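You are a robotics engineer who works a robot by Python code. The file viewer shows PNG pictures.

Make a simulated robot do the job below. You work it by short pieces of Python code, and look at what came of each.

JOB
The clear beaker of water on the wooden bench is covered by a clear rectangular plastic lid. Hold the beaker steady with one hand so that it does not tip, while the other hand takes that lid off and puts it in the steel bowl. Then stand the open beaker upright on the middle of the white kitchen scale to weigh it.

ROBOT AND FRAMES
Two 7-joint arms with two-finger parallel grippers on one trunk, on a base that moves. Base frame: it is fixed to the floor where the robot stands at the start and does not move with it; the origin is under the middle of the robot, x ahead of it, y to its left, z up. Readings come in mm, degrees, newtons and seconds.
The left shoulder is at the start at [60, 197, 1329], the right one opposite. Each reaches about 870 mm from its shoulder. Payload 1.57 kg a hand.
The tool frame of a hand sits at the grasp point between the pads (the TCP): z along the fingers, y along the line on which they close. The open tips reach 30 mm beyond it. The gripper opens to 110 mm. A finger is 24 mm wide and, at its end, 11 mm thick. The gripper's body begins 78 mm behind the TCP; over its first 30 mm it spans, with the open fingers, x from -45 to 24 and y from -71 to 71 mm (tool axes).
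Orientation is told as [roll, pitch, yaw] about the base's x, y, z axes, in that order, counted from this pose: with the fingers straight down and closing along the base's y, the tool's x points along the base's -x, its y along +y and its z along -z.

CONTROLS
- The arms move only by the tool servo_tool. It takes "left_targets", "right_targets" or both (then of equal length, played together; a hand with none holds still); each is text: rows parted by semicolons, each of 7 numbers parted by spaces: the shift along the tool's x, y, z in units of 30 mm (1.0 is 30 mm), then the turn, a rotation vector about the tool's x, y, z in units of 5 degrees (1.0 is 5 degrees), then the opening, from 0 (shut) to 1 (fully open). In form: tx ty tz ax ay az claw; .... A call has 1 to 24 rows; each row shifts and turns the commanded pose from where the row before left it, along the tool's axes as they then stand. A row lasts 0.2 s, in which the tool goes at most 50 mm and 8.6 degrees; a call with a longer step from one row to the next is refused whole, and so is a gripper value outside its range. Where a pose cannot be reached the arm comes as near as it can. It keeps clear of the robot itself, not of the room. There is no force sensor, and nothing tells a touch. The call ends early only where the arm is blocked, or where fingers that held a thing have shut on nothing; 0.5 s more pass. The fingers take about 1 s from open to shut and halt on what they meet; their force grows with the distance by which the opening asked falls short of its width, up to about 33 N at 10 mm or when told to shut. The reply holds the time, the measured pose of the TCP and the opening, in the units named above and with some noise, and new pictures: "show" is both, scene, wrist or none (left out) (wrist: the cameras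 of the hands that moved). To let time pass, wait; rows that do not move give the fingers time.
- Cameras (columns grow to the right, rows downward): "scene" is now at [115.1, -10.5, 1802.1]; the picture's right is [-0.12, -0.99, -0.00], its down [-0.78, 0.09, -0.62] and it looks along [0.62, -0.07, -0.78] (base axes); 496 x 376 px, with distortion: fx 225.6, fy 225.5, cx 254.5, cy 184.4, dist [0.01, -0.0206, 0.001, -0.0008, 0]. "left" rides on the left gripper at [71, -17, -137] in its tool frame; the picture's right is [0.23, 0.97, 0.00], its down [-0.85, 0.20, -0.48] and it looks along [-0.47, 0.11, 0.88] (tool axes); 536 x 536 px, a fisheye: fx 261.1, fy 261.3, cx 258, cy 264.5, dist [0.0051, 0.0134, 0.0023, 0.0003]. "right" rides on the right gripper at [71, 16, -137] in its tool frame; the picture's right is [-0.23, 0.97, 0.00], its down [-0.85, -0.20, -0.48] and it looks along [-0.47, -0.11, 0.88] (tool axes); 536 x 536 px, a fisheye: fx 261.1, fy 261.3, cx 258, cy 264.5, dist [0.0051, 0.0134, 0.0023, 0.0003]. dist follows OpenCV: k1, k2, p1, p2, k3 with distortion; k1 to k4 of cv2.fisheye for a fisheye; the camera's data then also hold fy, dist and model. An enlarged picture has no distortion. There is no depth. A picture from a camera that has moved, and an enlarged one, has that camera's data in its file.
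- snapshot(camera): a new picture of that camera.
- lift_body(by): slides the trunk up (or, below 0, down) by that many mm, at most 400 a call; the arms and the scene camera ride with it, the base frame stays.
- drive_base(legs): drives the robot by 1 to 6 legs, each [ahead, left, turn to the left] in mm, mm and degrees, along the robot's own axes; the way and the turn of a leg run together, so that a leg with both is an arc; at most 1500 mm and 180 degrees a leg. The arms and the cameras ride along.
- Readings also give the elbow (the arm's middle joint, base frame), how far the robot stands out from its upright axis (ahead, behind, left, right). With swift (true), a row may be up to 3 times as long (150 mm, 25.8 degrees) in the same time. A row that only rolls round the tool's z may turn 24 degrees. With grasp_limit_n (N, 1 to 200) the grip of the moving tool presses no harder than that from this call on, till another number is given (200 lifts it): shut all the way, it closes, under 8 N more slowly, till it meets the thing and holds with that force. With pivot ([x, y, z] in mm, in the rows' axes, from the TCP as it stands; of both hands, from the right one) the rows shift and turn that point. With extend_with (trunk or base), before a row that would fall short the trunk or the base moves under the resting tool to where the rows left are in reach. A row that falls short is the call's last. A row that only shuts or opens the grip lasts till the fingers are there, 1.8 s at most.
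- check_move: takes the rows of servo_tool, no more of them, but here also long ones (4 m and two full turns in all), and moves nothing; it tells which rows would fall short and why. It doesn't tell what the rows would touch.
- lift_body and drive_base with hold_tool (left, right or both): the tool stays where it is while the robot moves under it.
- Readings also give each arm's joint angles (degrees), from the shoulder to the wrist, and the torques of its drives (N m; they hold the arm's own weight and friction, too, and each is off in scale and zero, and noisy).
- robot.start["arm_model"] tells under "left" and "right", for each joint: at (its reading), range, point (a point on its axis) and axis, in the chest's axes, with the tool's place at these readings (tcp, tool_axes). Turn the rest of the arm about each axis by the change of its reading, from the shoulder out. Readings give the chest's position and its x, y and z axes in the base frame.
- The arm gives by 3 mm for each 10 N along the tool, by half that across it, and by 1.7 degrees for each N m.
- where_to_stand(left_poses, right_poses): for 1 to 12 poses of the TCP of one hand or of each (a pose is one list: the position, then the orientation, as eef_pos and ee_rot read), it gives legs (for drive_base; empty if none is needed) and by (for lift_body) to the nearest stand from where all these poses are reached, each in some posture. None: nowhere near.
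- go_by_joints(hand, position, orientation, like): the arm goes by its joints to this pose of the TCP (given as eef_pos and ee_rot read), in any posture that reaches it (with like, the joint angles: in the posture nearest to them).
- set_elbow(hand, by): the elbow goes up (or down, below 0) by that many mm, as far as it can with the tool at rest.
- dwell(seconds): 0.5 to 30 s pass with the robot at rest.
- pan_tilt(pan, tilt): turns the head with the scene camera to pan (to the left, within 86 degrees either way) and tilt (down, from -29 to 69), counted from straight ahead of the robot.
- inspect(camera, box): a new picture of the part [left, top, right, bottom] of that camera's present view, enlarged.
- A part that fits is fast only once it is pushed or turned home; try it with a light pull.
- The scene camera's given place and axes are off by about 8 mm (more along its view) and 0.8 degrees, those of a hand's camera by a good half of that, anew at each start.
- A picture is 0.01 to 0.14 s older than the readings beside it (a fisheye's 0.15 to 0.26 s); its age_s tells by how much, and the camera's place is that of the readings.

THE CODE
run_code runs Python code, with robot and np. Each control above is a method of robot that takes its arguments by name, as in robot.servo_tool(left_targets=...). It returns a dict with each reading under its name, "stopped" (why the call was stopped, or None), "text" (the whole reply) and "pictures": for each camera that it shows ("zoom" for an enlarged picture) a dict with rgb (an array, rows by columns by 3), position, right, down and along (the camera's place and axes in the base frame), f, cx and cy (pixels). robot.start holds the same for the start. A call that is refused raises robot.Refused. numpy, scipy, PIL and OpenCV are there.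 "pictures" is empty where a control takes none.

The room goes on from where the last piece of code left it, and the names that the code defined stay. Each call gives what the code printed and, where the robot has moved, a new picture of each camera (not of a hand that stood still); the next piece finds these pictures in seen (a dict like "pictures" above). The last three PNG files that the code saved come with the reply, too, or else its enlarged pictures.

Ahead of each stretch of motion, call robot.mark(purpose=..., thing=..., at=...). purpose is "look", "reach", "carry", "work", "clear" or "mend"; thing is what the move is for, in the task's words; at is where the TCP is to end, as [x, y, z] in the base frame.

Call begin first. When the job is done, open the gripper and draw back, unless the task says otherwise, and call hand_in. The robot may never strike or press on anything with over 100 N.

Request:
begin()

```text
The code runs in /workdir/runs/start0.
clock: 0.0
left_eef_pos: [511.1, 90.4, 1242.0]
left_ee_rot: [0.0, 0.1, 0.0]
left_gripper_width: 109.6
left_joint angles: [-12.4, 26.0, 1.1, 90.6, -0.5, 63.4, 13.6]
left_joint torques: [0.85, -12.01, 1.01, -6.79, 0.12, 0.02, 0.05]
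left_elbow: [224.9, 160.7, 1593.7]
right_eef_pos: [379.5, -240.4, 1219.8]
right_ee_rot: [0.0, 0.1, -0.1]
right_gripper_width: 109.8
right_joint angles: [-4.1, 4.8, -12.5, 125.4, 1.4, 49.9, -9.3]
right_joint torques: [0.06, -7.36, -1.02, -5.0, 0.08, 0.05, -0.06]
right_elbow: [120.9, -201.7, 1636.6]
trunk travel left (down, up): [-824.0, 166.0]
robot x, y, heading: [-0.5, 3.1, -0.1]
stands out: [557.0, 289.0, 276.0, 313.0]
chest position: [2.9, 0.1, 1328.7]
chest axes: [[1.0, 0.0, -0.002], [0.0, 1.0, 0.0005], [0.002, -0.0005, 1.0]]
head pan, tilt: [-6.8, 51.4]
at 0 s; pictures: scene, right, left
```

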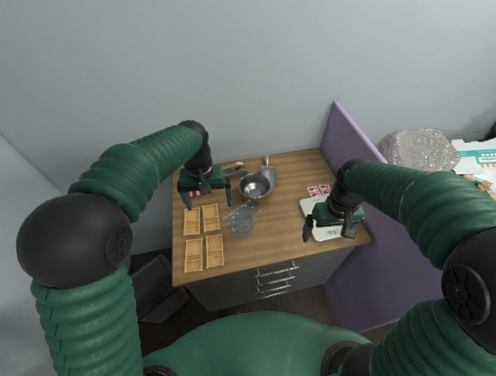

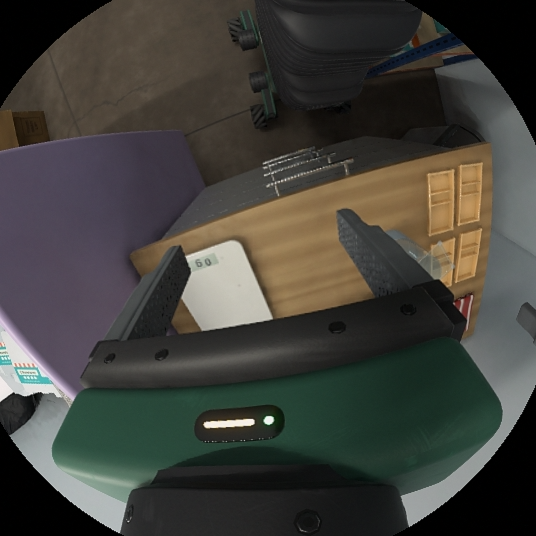

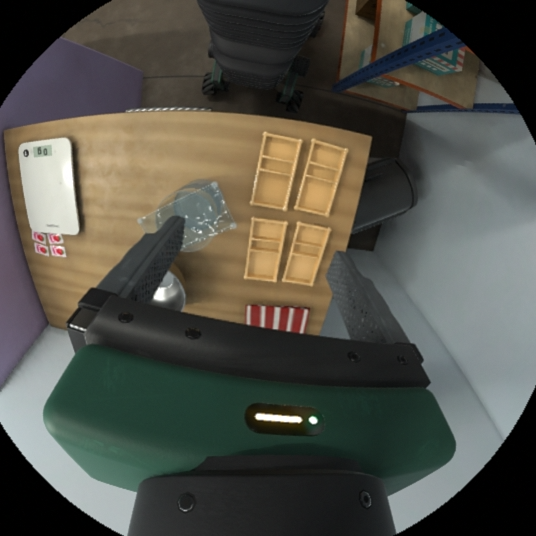

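```python
from PIL import Image
import pickle
s=robot.start
print(s.keys())
print(s['arm_model'])
for k,v in s['pictures'].items():
    print(k,{a:b for a,b in v.items() if a!='rgb'})
z1=robot.inspect(camera='scene',box=[200,160,290,250])
z2=robot.inspect(camera='left',box=[120,160,250,290])
z3=robot.inspect(camera='scene',box=[160,130,380,300])
for n,z in (('z1',z1),('z2',z2),('z3',z3)):
    p=z['pictures']['zoom']; print(p['rgb'].shape,{a:b for a,b in p.items() if a!='rgb'})
    Image.fromarray(p['rgb']).save(n+'.png')
```

```text
dict_keys(['stopped', 'text', 'clock', 'left_eef_pos', 'left_ee_rot', 'left_gripper_width', 'left_joint angles', 'left_joint torques', 'left_elbow', 'right_eef_pos', 'right_ee_rot', 'right_gripper_width', 'right_joint angles', 'right_joint torques', 'right_elbow', 'trunk travel left (down, up)', 'robot x, y, heading', 'stands out', 'chest position', 'chest axes', 'head pan, tilt', 'pictures', 'arm_model'])
{'left': {'at': [-12.42, 25.96, 1.08, 90.56, -0.54, 63.42, 13.63], 'range': [[-129.0, 129.0], [-18.0, 155.0], [-147.0, 147.0], [2.0, 147.0], [-164.0, 164.0], [-115.0, 115.0], [-172.0, 172.0]], 'point': [[57.6, 197.8, -99.0], [57.4, 197.8, 1.0], [97.0, 189.1, 84.9], [220.7, 161.2, 265.1], [322.2, 136.9, 252.8], [505.4, 92.5, 159.3], [505.6, 92.5, 89.3]], 'axis': [[-0.002, 0.0005, 1.0], [0.2151, 0.9766, 0.0], [-0.4257, 0.0937, -0.9], [0.2316, 0.9728, -0.0083], [-0.8705, 0.211, 0.4447], [0.2357, 0.9718, 0.0002], [-0.003, 0.0005, 1.0]], 'slides': [False, False, False, False, False, False, False], 'tcp': [506.1, 92.4, -83.7], 'tool_axes': [[-1.0, 0.0, -0.003], [0.0, 1.0, -0.0005], [0.003, -0.0005, -1.0]]}, 'right': {'at': [-4.1, 4.8, -12.54, 125.37, 1.4, 49.9, -9.3], 'range': [[-129.0, 129.0], [-18.0, 155.0], [-147.0, 147.0], [2.0, 147.0], [-164.0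, 164.0], [-115.0, 115.0], [-172.0, 172.0]], 'point': [[57.6, -196.6, -98.8], [57.4, -196.5, 1.2], [65.0, -195.9, 94.1], [117.7, -199.8, 307.9], [215.2, -214.8, 271.6], [374.4, -240.9, 136.6], [374.6, -240.9, 66.6]], 'axis': [[0.002, -0.0005, -1.0], [-0.0715, 0.9974, -0.0006], [0.0815, 0.0065, 0.9967], [0.1461, 0.9891, -0.0184], [0.7568, -0.1237, -0.6419], [0.1617, 0.9868, 0.0004], [0.003, -0.0001, -1.0]], 'slides': [False, False, False, False, False, False, False], 'tcp': [375.1, -240.9, -106.4], 'tool_axes': [[-1.0, 0.0001, -0.003], [0.0001, 1.0, -0.0001], [0.003, -0.0001, -1.0]]}}
scene {'position': array([ 115.1,  -10.5, 1802.1]), 'right': array([-1.176e-01, -9.931e-01, -2.000e-04]), 'down': array([-0.7777,  0.0923, -0.6219]), 'along': array([ 0.6176, -0.0729, -0.7831]), 'f': 225.6, 'cx': 254.5, 'cy': 184.4, 'fy': 225.5, 'dist': array([ 0.01  , -0.0206,  0.001 , -0.0008,  0.    ]), 'model': 'radial', 'age_s': 0.075}
right {'position': array([ 308.7, -225.9, 1357.1]), 'right': array([0.2266, 0.974 , 0.0012]), 'down': array([ 0.856 , -0.1998,  0.4769]), 'along': array([ 0.4648, -0.107 , -0.8789]), 'f': 261.1, 'cx': 258.0, 'cy': 264.5, 'fy': 261.3, 'dist': array([0.0051, 0.0134, 0.0023, 0.0003]), 'model': 'fisheye', 'age_s': 0.208}
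left {'position': array([ 440.2,   75.4, 1378. ]), 'right': array([-0.227 ,  0.9739,  0.    ]), 'down': array([0.8555, 0.1993, 0.478 ]), 'along': array([ 0.4654,  0.1086, -0.8784]), 'f': 261.1, 'cx': 258.0, 'cy': 264.5, 'fy': 261.3, 'dist': array([0.0051, 0.0134, 0.0023, 0.0003]), 'model': 'fisheye', 'age_s': 0.226}
(375, 496, 3) {'position': array([ 115.1,  -10.5, 1802.1]), 'right': array([-1.176e-01, -9.931e-01, -2.000e-04]), 'down': array([-0.7777,  0.0923, -0.6219]), 'along': array([ 0.6176, -0.0729, -0.7831]), 'f': 940.6, 'cx': 287.3, 'cy': 101.6, 'age_s': 0.075}
(536, 536, 3) {'position': array([ 440.2,   75.4, 1378. ]), 'right': array([-0.227 ,  0.9739,  0.    ]), 'down': array([0.8555, 0.1993, 0.478 ]), 'along': array([ 0.4654,  0.1086, -0.8784]), 'f': 911.9, 'cx': 563.8, 'cy': 432.0, 'age_s': 0.226}
(375, 496, 3) {'position': array([ 115.1,  -10.5, 1802.1]), 'right': array([-1.176e-01, -9.931e-01, -2.000e-04]), 'down': array([-0.7777,  0.0923, -0.6219]), 'along': array([ 0.6176, -0.0729, -0.7831]), 'f': 497.4, 'cx': 213.4, 'cy': 120.2, 'age_s': 0.075}
at 0 s; pictures: z1.png, z2.png, z3.png
```

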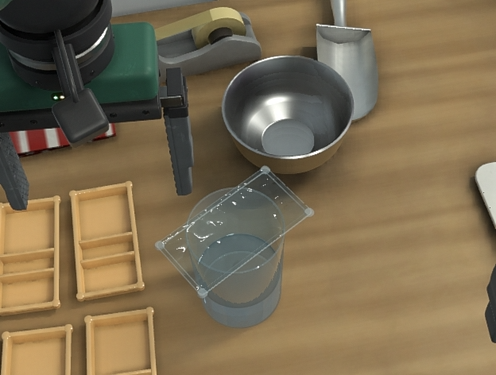

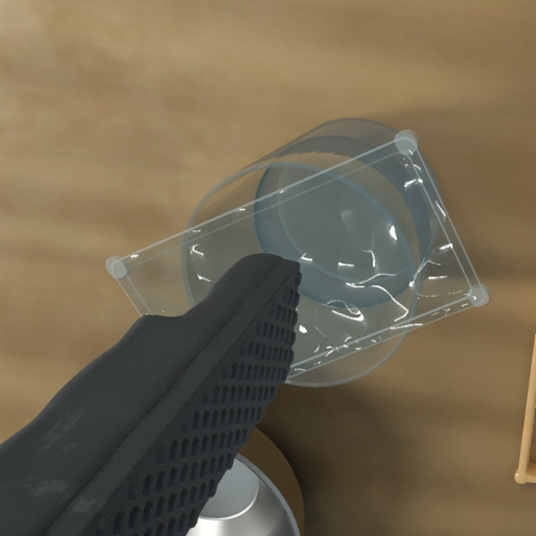

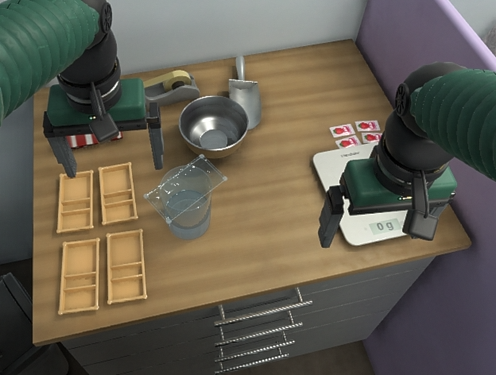

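```python
import cv2
from scipy.spatial.transform import Rotation as Rot
from scipy.optimize import least_squares
def zoom(cam,box,name,scale=2):
    z=robot.inspect(camera=cam,box=box)['pictures']['zoom']
    im=Image.fromarray(z['rgb']); im=im.resize((im.width*scale,im.height*scale),Image.LANCZOS); im.save(name+'.png')
    return z
def ray(p,u,v):
    if p.get('model')=='fisheye':
        K=np.array([[p['f'],0,p['cx']],[0,p['fy'],p['cy']],[0,0,1]])
        x,y=cv2.fisheye.undistortPoints(np.array([[[u,v]]],float),K,np.array(p['dist']))[0,0]
    elif p.get('model')=='radial':
        K=np.array([[p['f'],0,p['cx']],[0,p['fy'],p['cy']],[0,0,1]])
        x,y=cv2.undistortPoints(np.array([[[u,v]]],float),K,np.array(p['dist']))[0,0]
    else:
        x=(u-p['cx'])/p['f'];y=(v-p['cy'])/p['f']
    d=x*np.array(p['right'])+y*np.array(p['down'])+np.array(p['along'])
    return np.array(p['position'],float),d/np.linalg.norm(d)
def proj(p,X):
    X=np.atleast_2d(X)-p['position']
    c=np.stack([X@p['right'],X@p['down'],X@p['along']],1)
    if p.get('model')=='fisheye':
        r=np.hypot(c[:,0],c[:,1]);th=np.arctan2(r,c[:,2]);k=p['dist']
        td=th*(1+k[0]*th**2+k[1]*th**4+k[2]*th**6+k[3]*th**8)
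        return np.stack([p['cx']+p['f']*td*c[:,0]/r,p['cy']+p['fy']*td*c[:,1]/r],1)
    if p.get('model')=='radial':
        K=np.array([[p['f'],0,p['cx']],[0,p['fy'],p['cy']],[0,0,1]])
        return cv2.projectPoints(c,np.zeros(3),np.zeros(3),K,np.array(p['dist']))[0][:,0]
    return np.stack([p['cx']+p['f']*c[:,0]/c[:,2],p['cy']+p['f']*c[:,1]/c[:,2]],1)
def tri(*rays):
    A=np.zeros((3,3));b=np.zeros(3)
    for o,d in rays:
        M=np.eye(3)-np.outer(d,d);A+=M;b+=M@o
    X=np.linalg.solve(A,b)
    return X,[float(np.linalg.norm(np.cross(X-o,d))) for o,d in rays]
def onz(p,u,v,z):
    o,d=ray(p,u,v);return o+d*(z-o[2])/d[2]
a=zoom('scene',[213,195,273,245],'a')
b=zoom('left',[130,165,245,260],'b')
c=zoom('right',[370,210,470,310],'c')
```

```text
at 0 s; pictures: a.png, b.png, c.png
```

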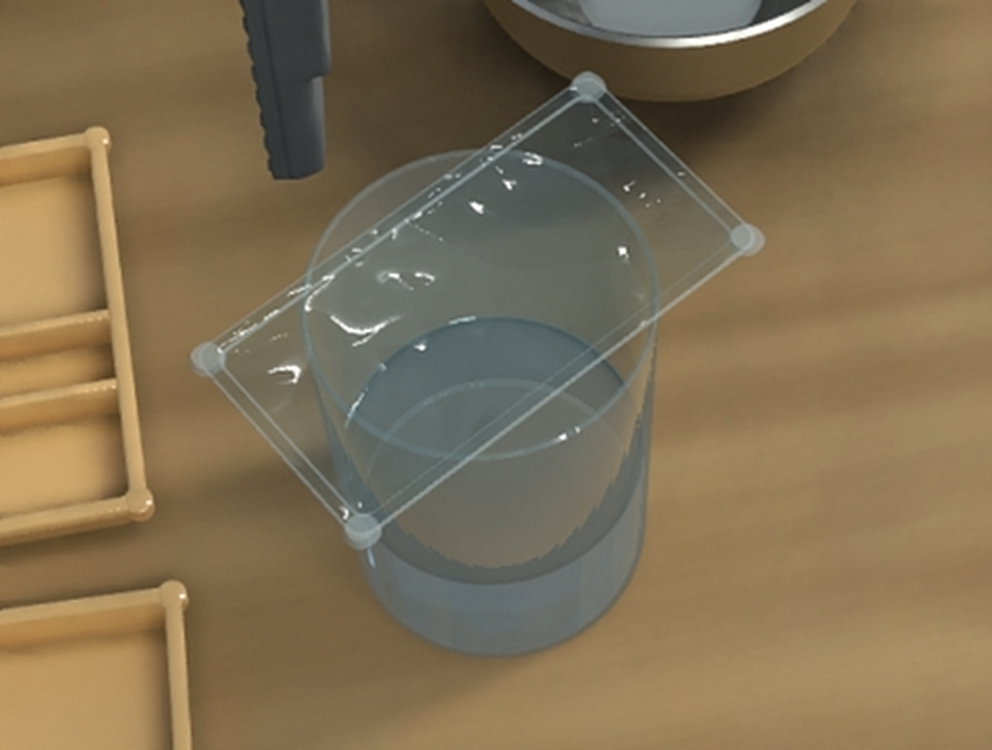

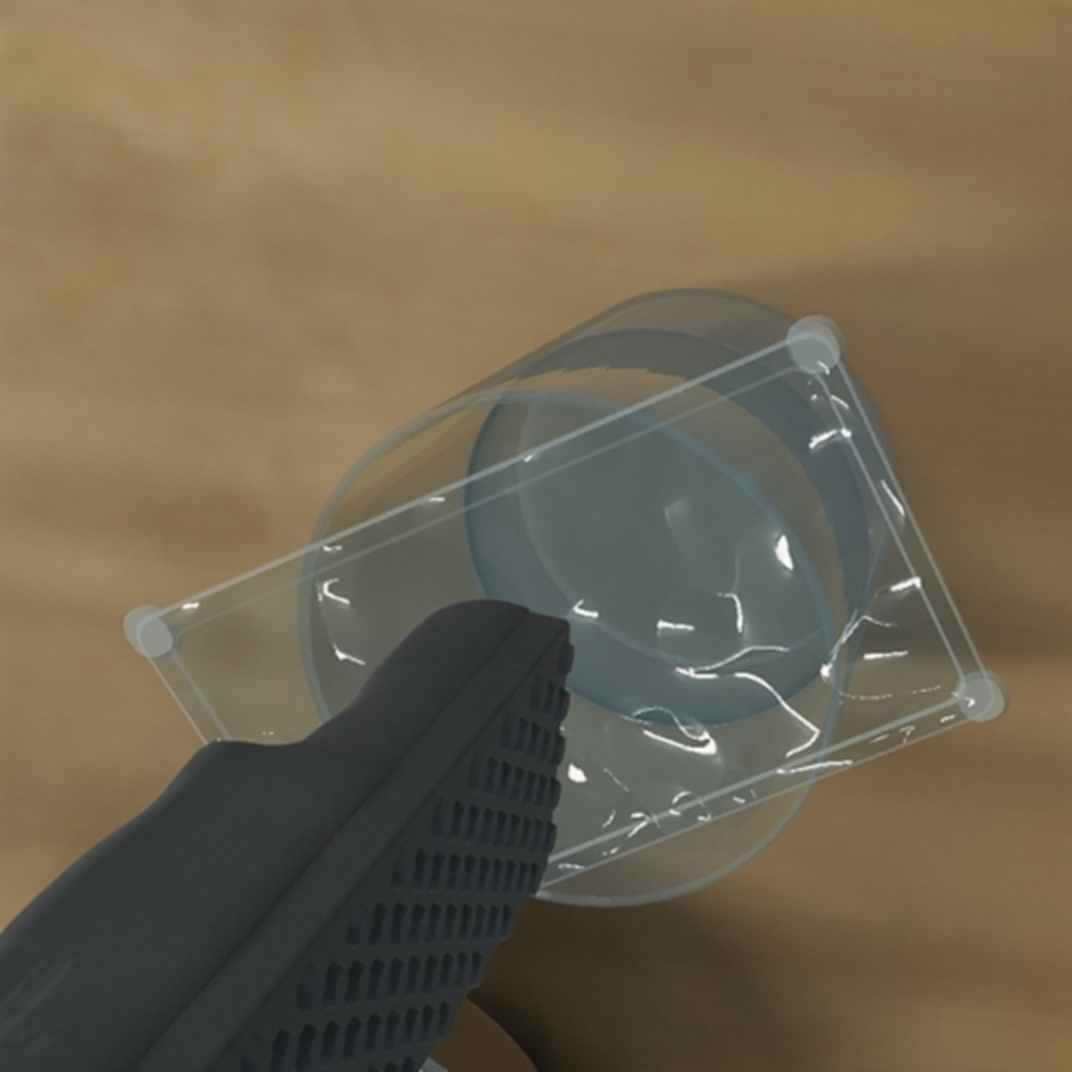

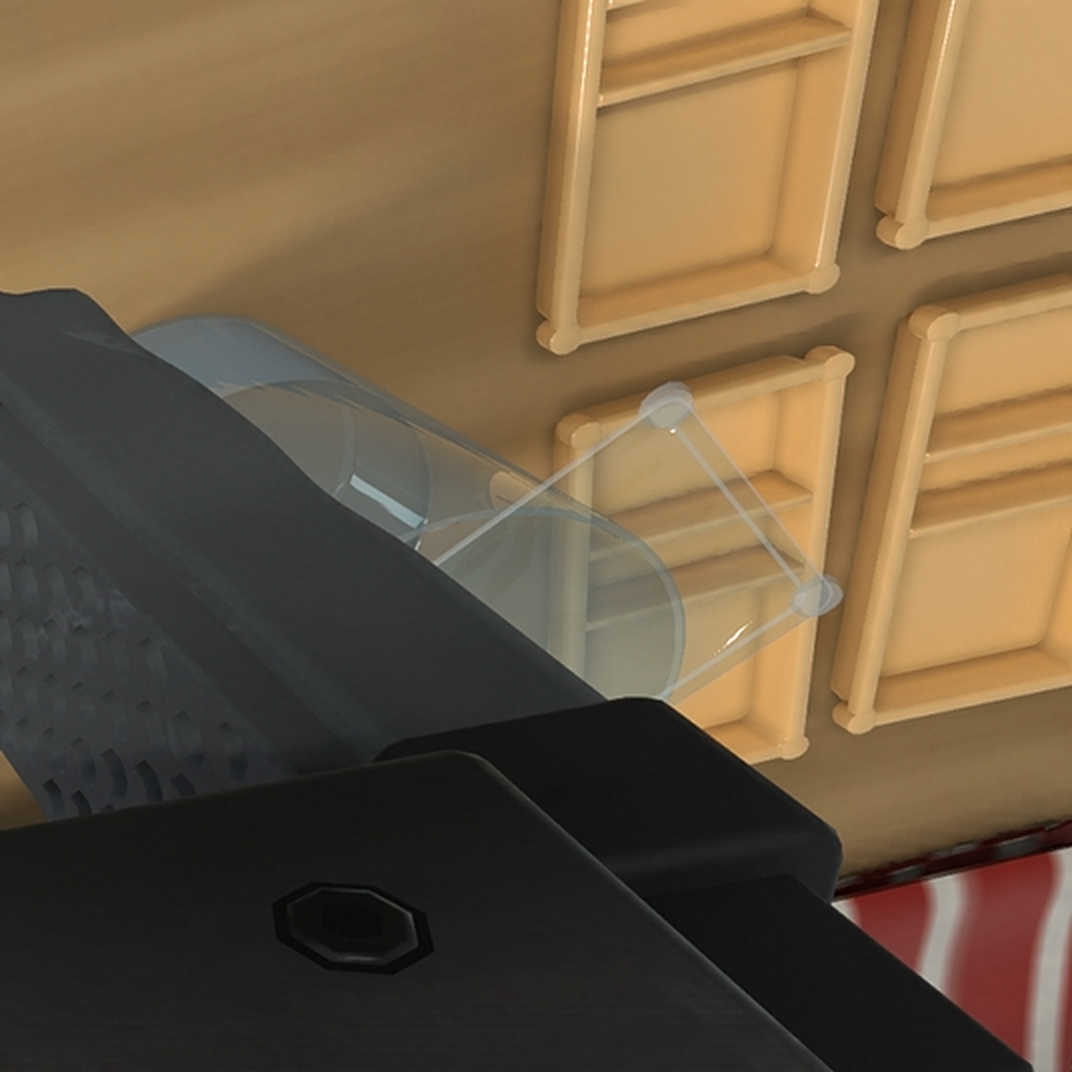

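```python
def R2(p,u,v): return ray(p,(u+.5)/2-.5,(v+.5)/2-.5)
print('near',tri(R2(a,362,528),R2(b,813,347),R2(c,665,406)))
print('left',tri(R2(a,207,358),R2(b,978,695),R2(c,815,597)))
print('right',tri(R2(a,744,238),R2(b,152,633)))
print('near ab',tri(R2(a,362,528),R2(b,813,347)), 'bc',tri(R2(b,813,347),R2(c,665,406)))
print('left ab',tri(R2(a,207,358),R2(b,978,695)), 'bc',tri(R2(b,978,695),R2(c,815,597)))
print('tray',tri(R2(a,174,594),R2(c,560,338)),tri(R2(a,138,502),R2(c,582,432)))
d=zoom('scene',[228,160,290,210],'d')
e=zoom('left',[0,120,130,270],'e')
f=zoom('right',[150,220,290,340],'f')
```

```text
near (array([ 516.09197649,   28.17767688, 1027.33646592]), [8.232125206839969, 6.321591450361764, 4.854981478196888])
left (array([ 567.7341031 ,   64.78753176, 1030.29912117]), [7.9922568139519115, 6.499085350399733, 4.181709769230096])
right (array([613.78742448, -90.18064882, 984.78831231]), [1.4881373791091983, 1.488137379109089])
near ab (array([529.2840655 ,  25.31298377, 996.47319866]), [4.896291221208169, 4.896291221208205]) bc (array([ 517.98621843,   34.02686743, 1023.06222076]), [2.893084279432093, 2.893084279432213])
left ab (array([589.57505691,  65.07619551, 988.43885516]), [5.33574389609623, 5.335743896096273]) bc (array([ 570.84823776,   71.281284  , 1024.80347495]), [2.4238522807118463, 2.423852280711769])
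tray (array([548.20073259,  77.04657721, 932.41799437]), [2.702026972440026, 2.7020269724398274]) (array([577.87643412,  86.63758115, 931.6064745 ]), [3.0480160633180997, 3.0480160633181352])
at 0 s; pictures: d.png, e.png, f.png
```

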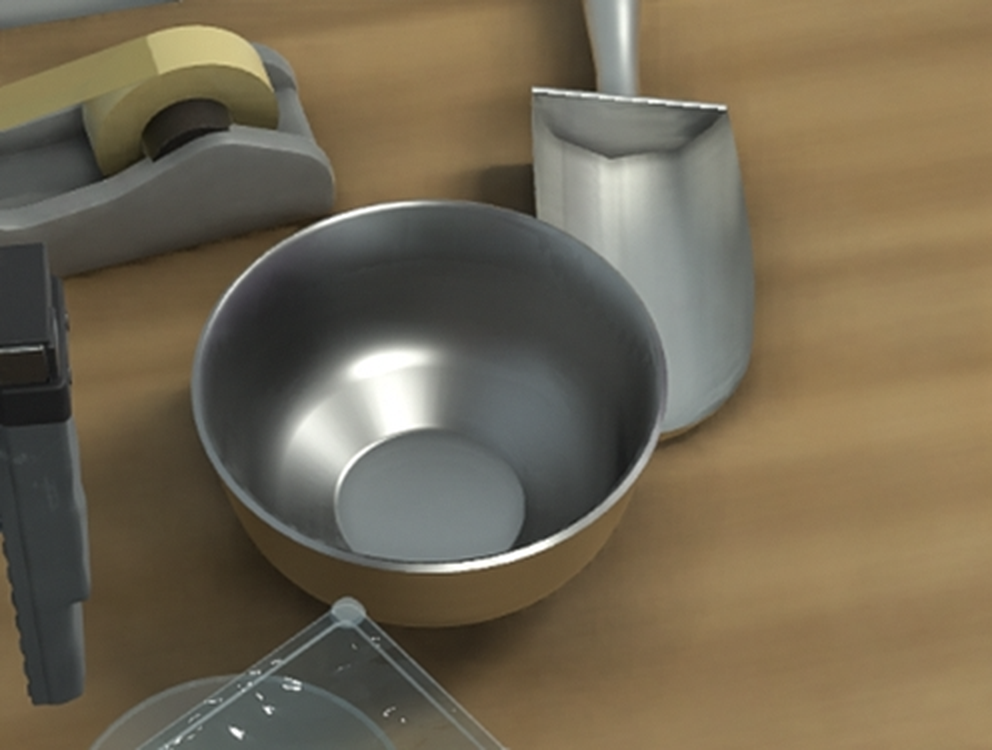

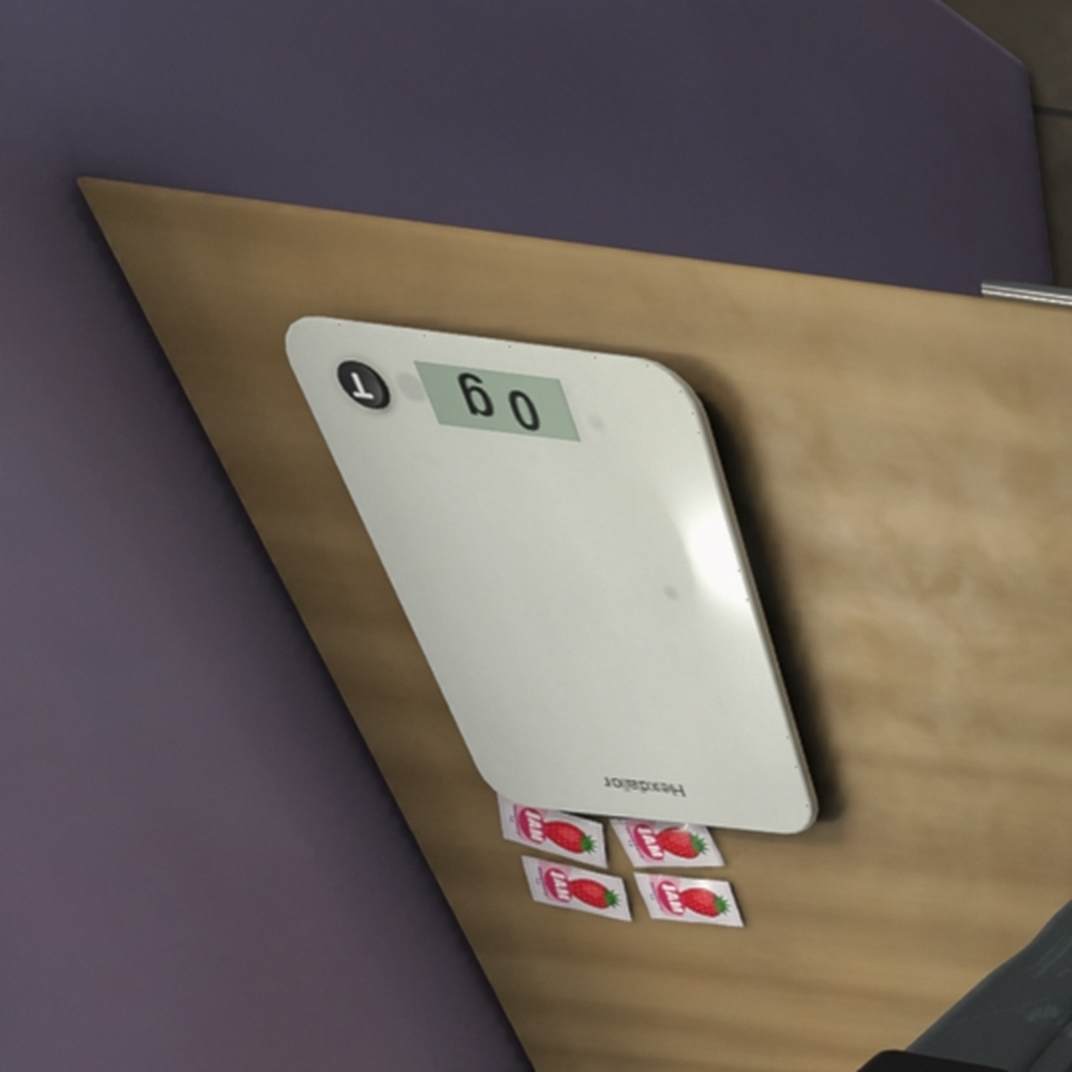

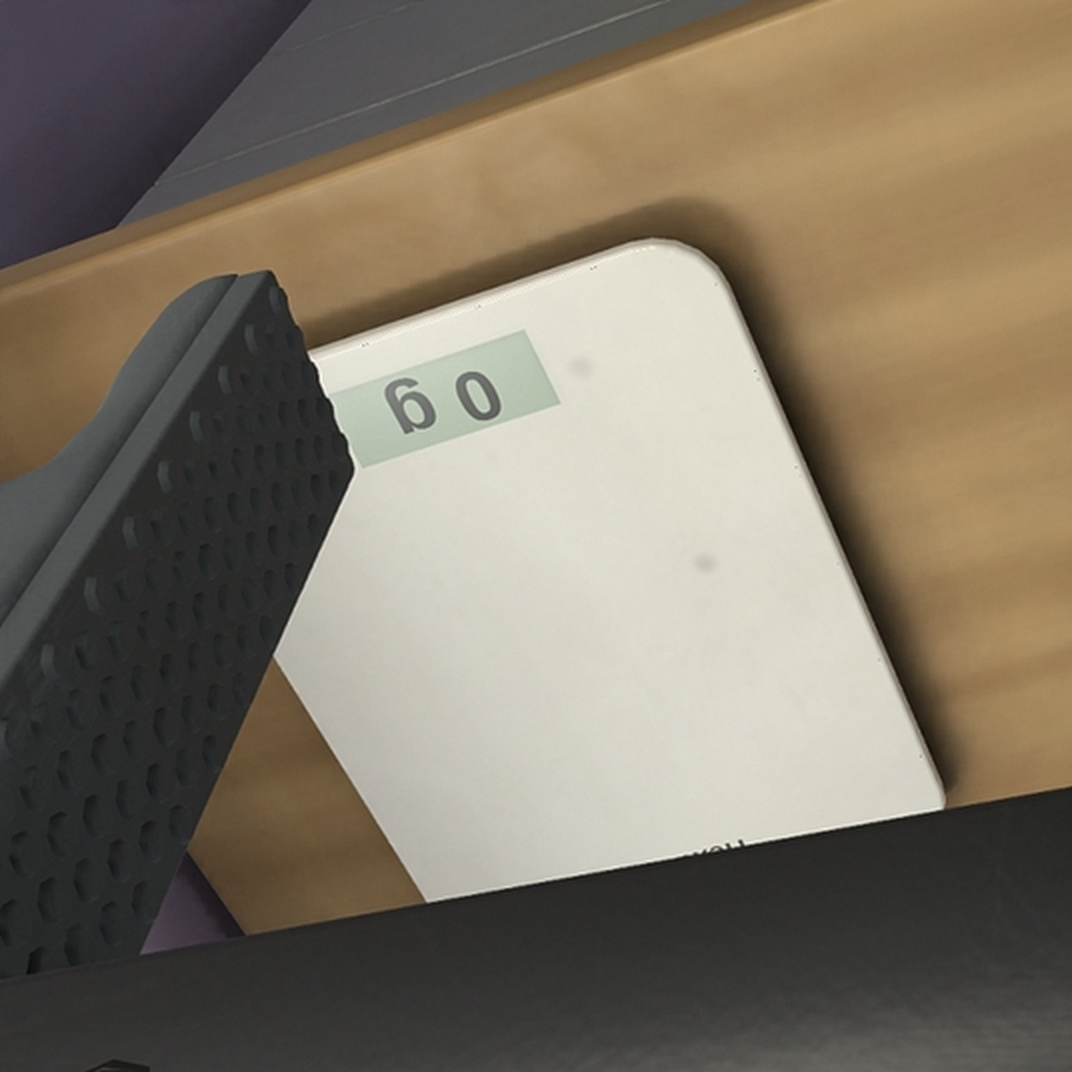

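```python
g=zoom('scene',[165,195,245,295],'g')
h=zoom('left',[235,120,380,295],'h')
i_=zoom('right',[410,135,500,295],'i')
```

```text
at 0 s; pictures: g.png, h.png, i.png
```

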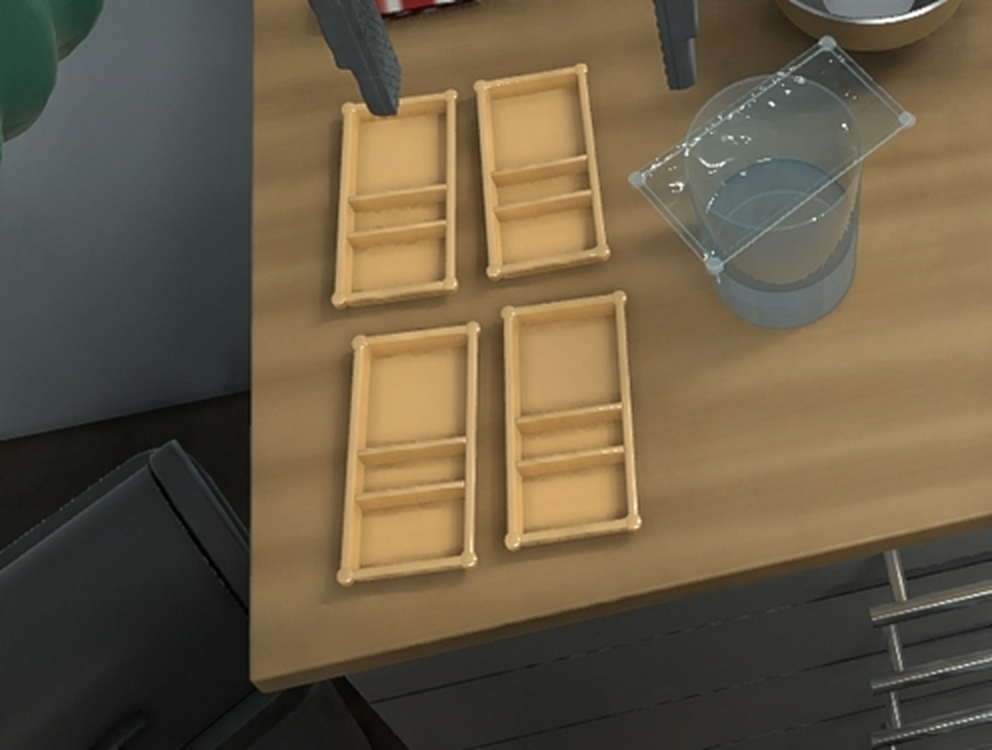

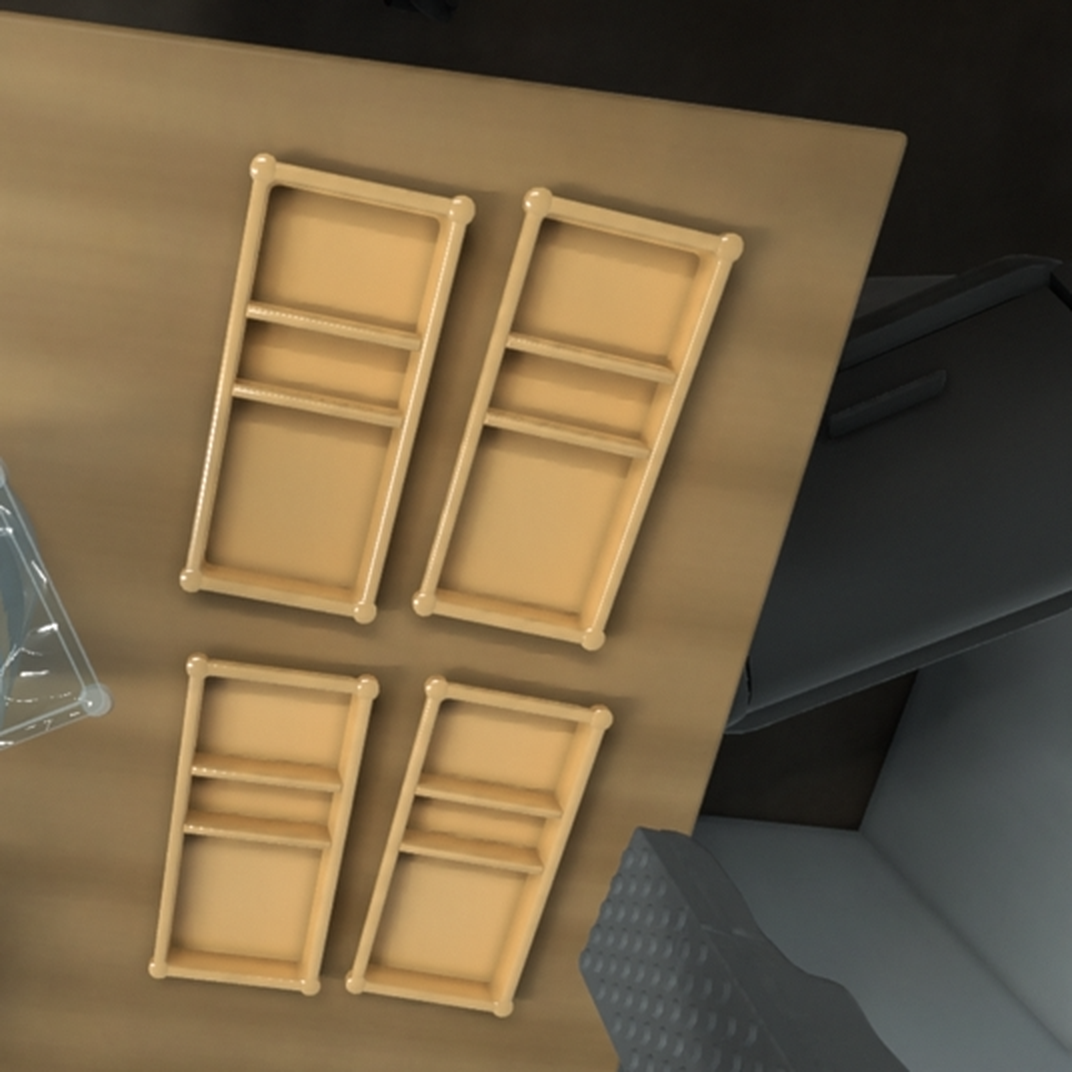

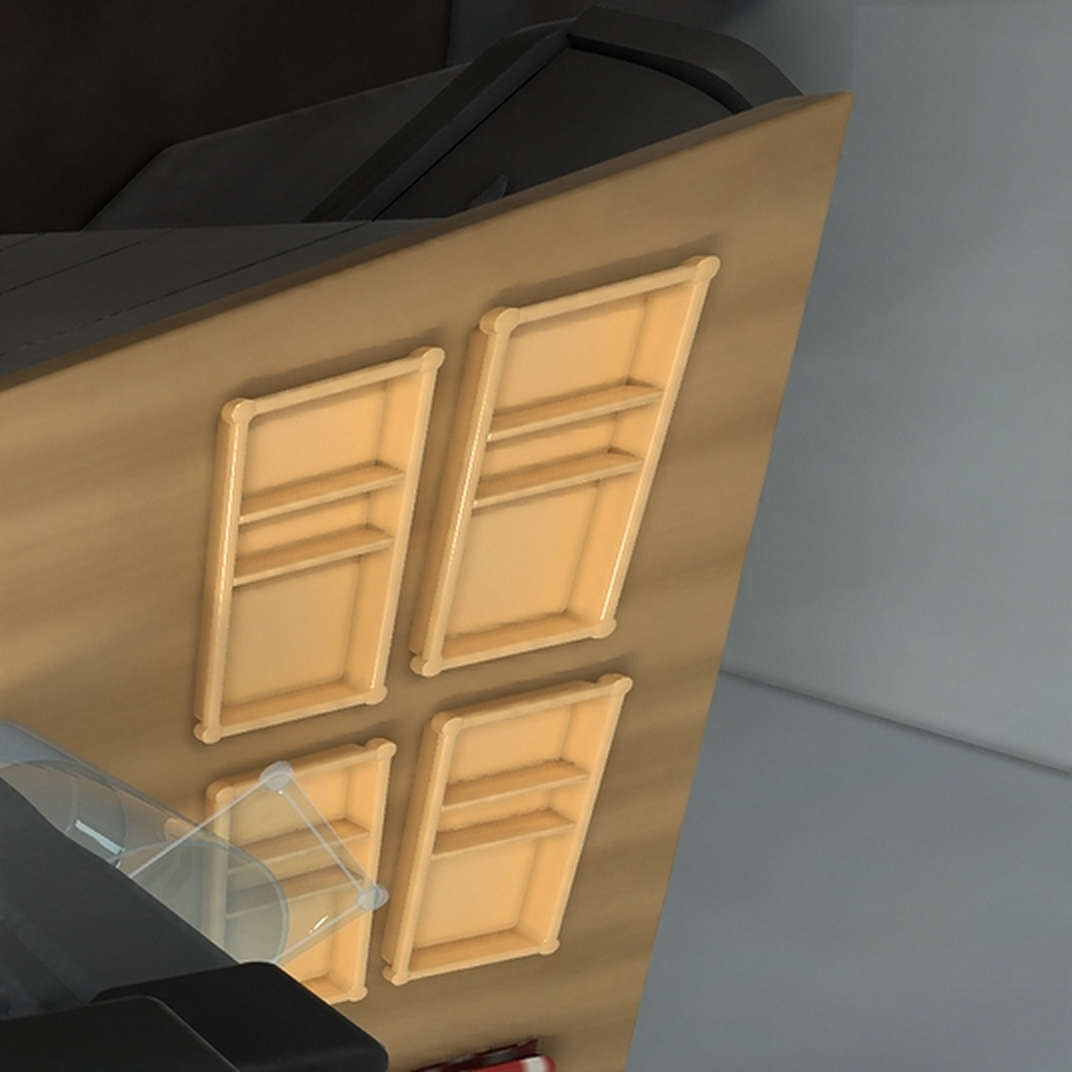

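```python
j=zoom('scene',[290,178,380,252],'j')
k_=zoom('scene',[172,160,242,220],'k')
l=zoom('left',[130,250,220,330],'l')
```

```text
at 0 s; pictures: j.png, k.png, l.png
```

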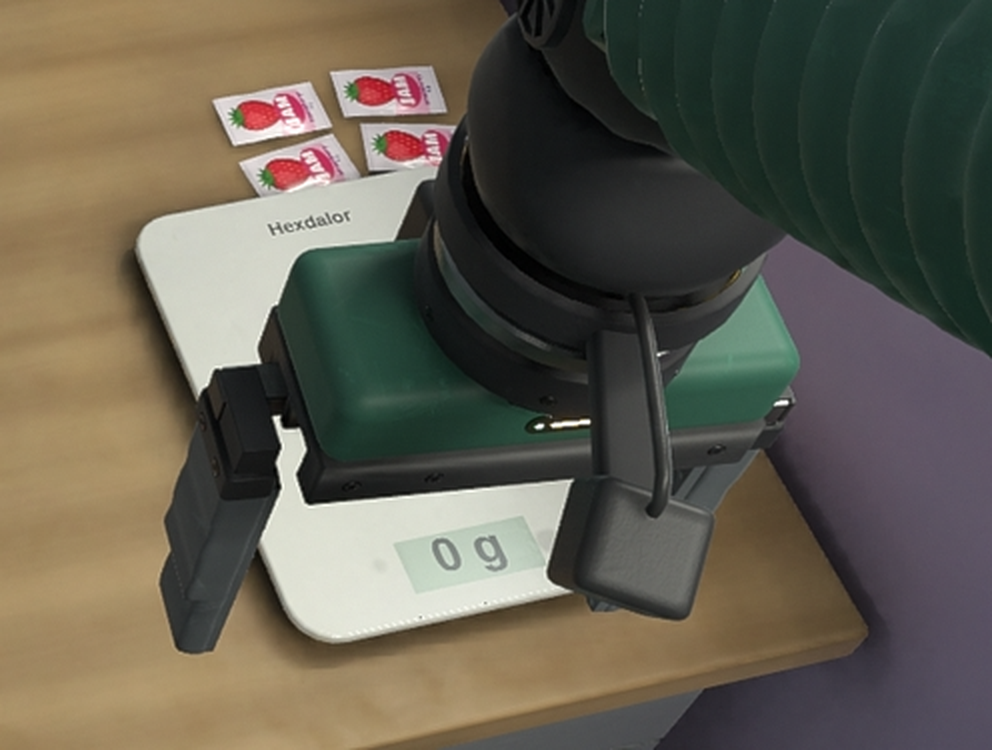

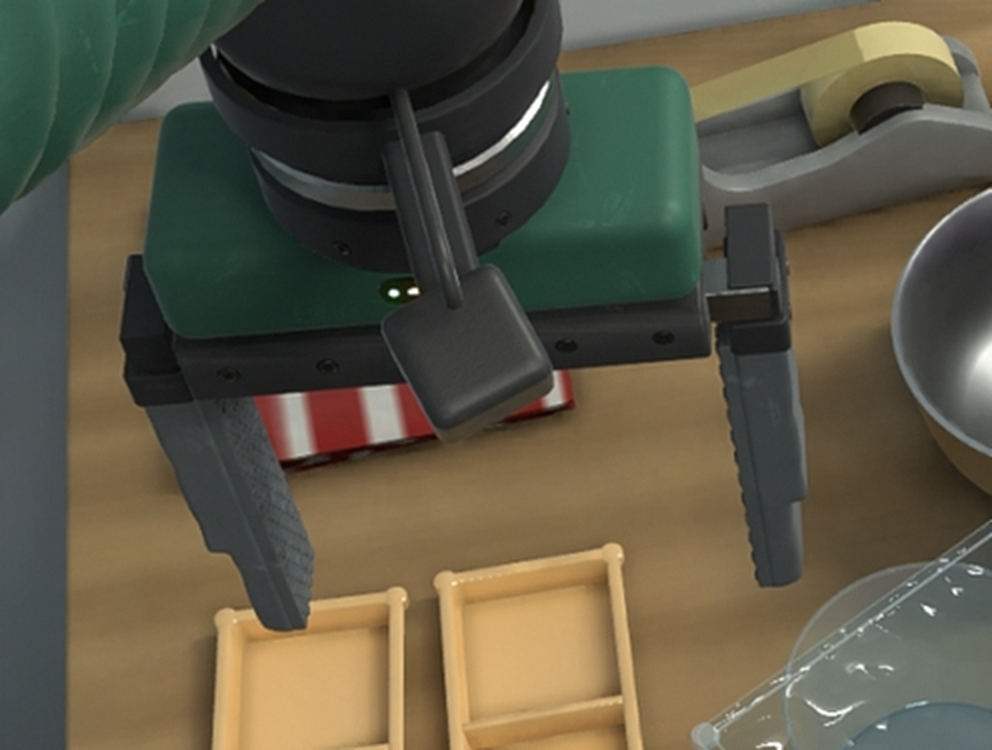

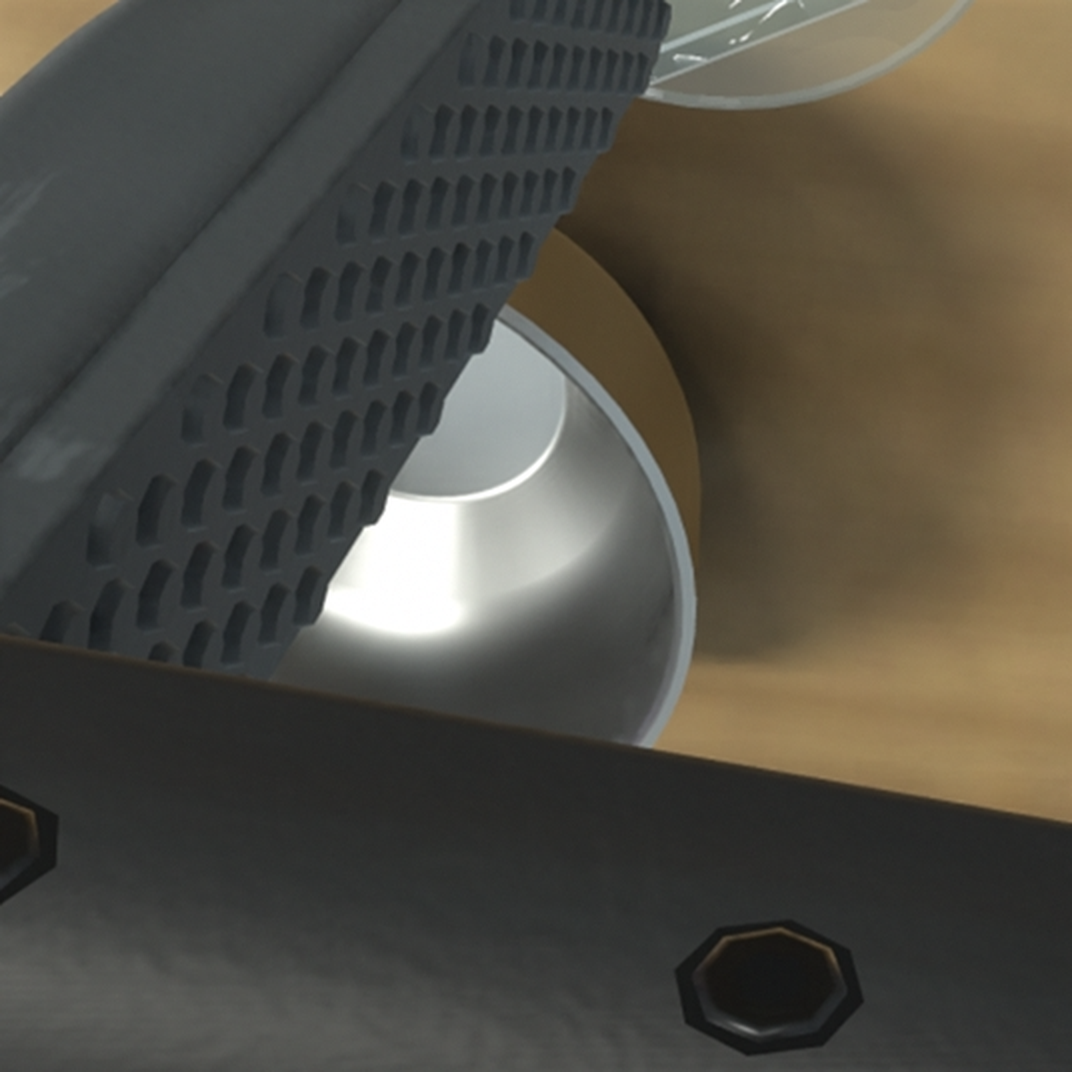

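```python
m=zoom('left',[100,190,440,400],'m')
n=zoom('right',[80,180,440,390],'n')
```

```text
at 0 s; pictures: m.png, n.png
```

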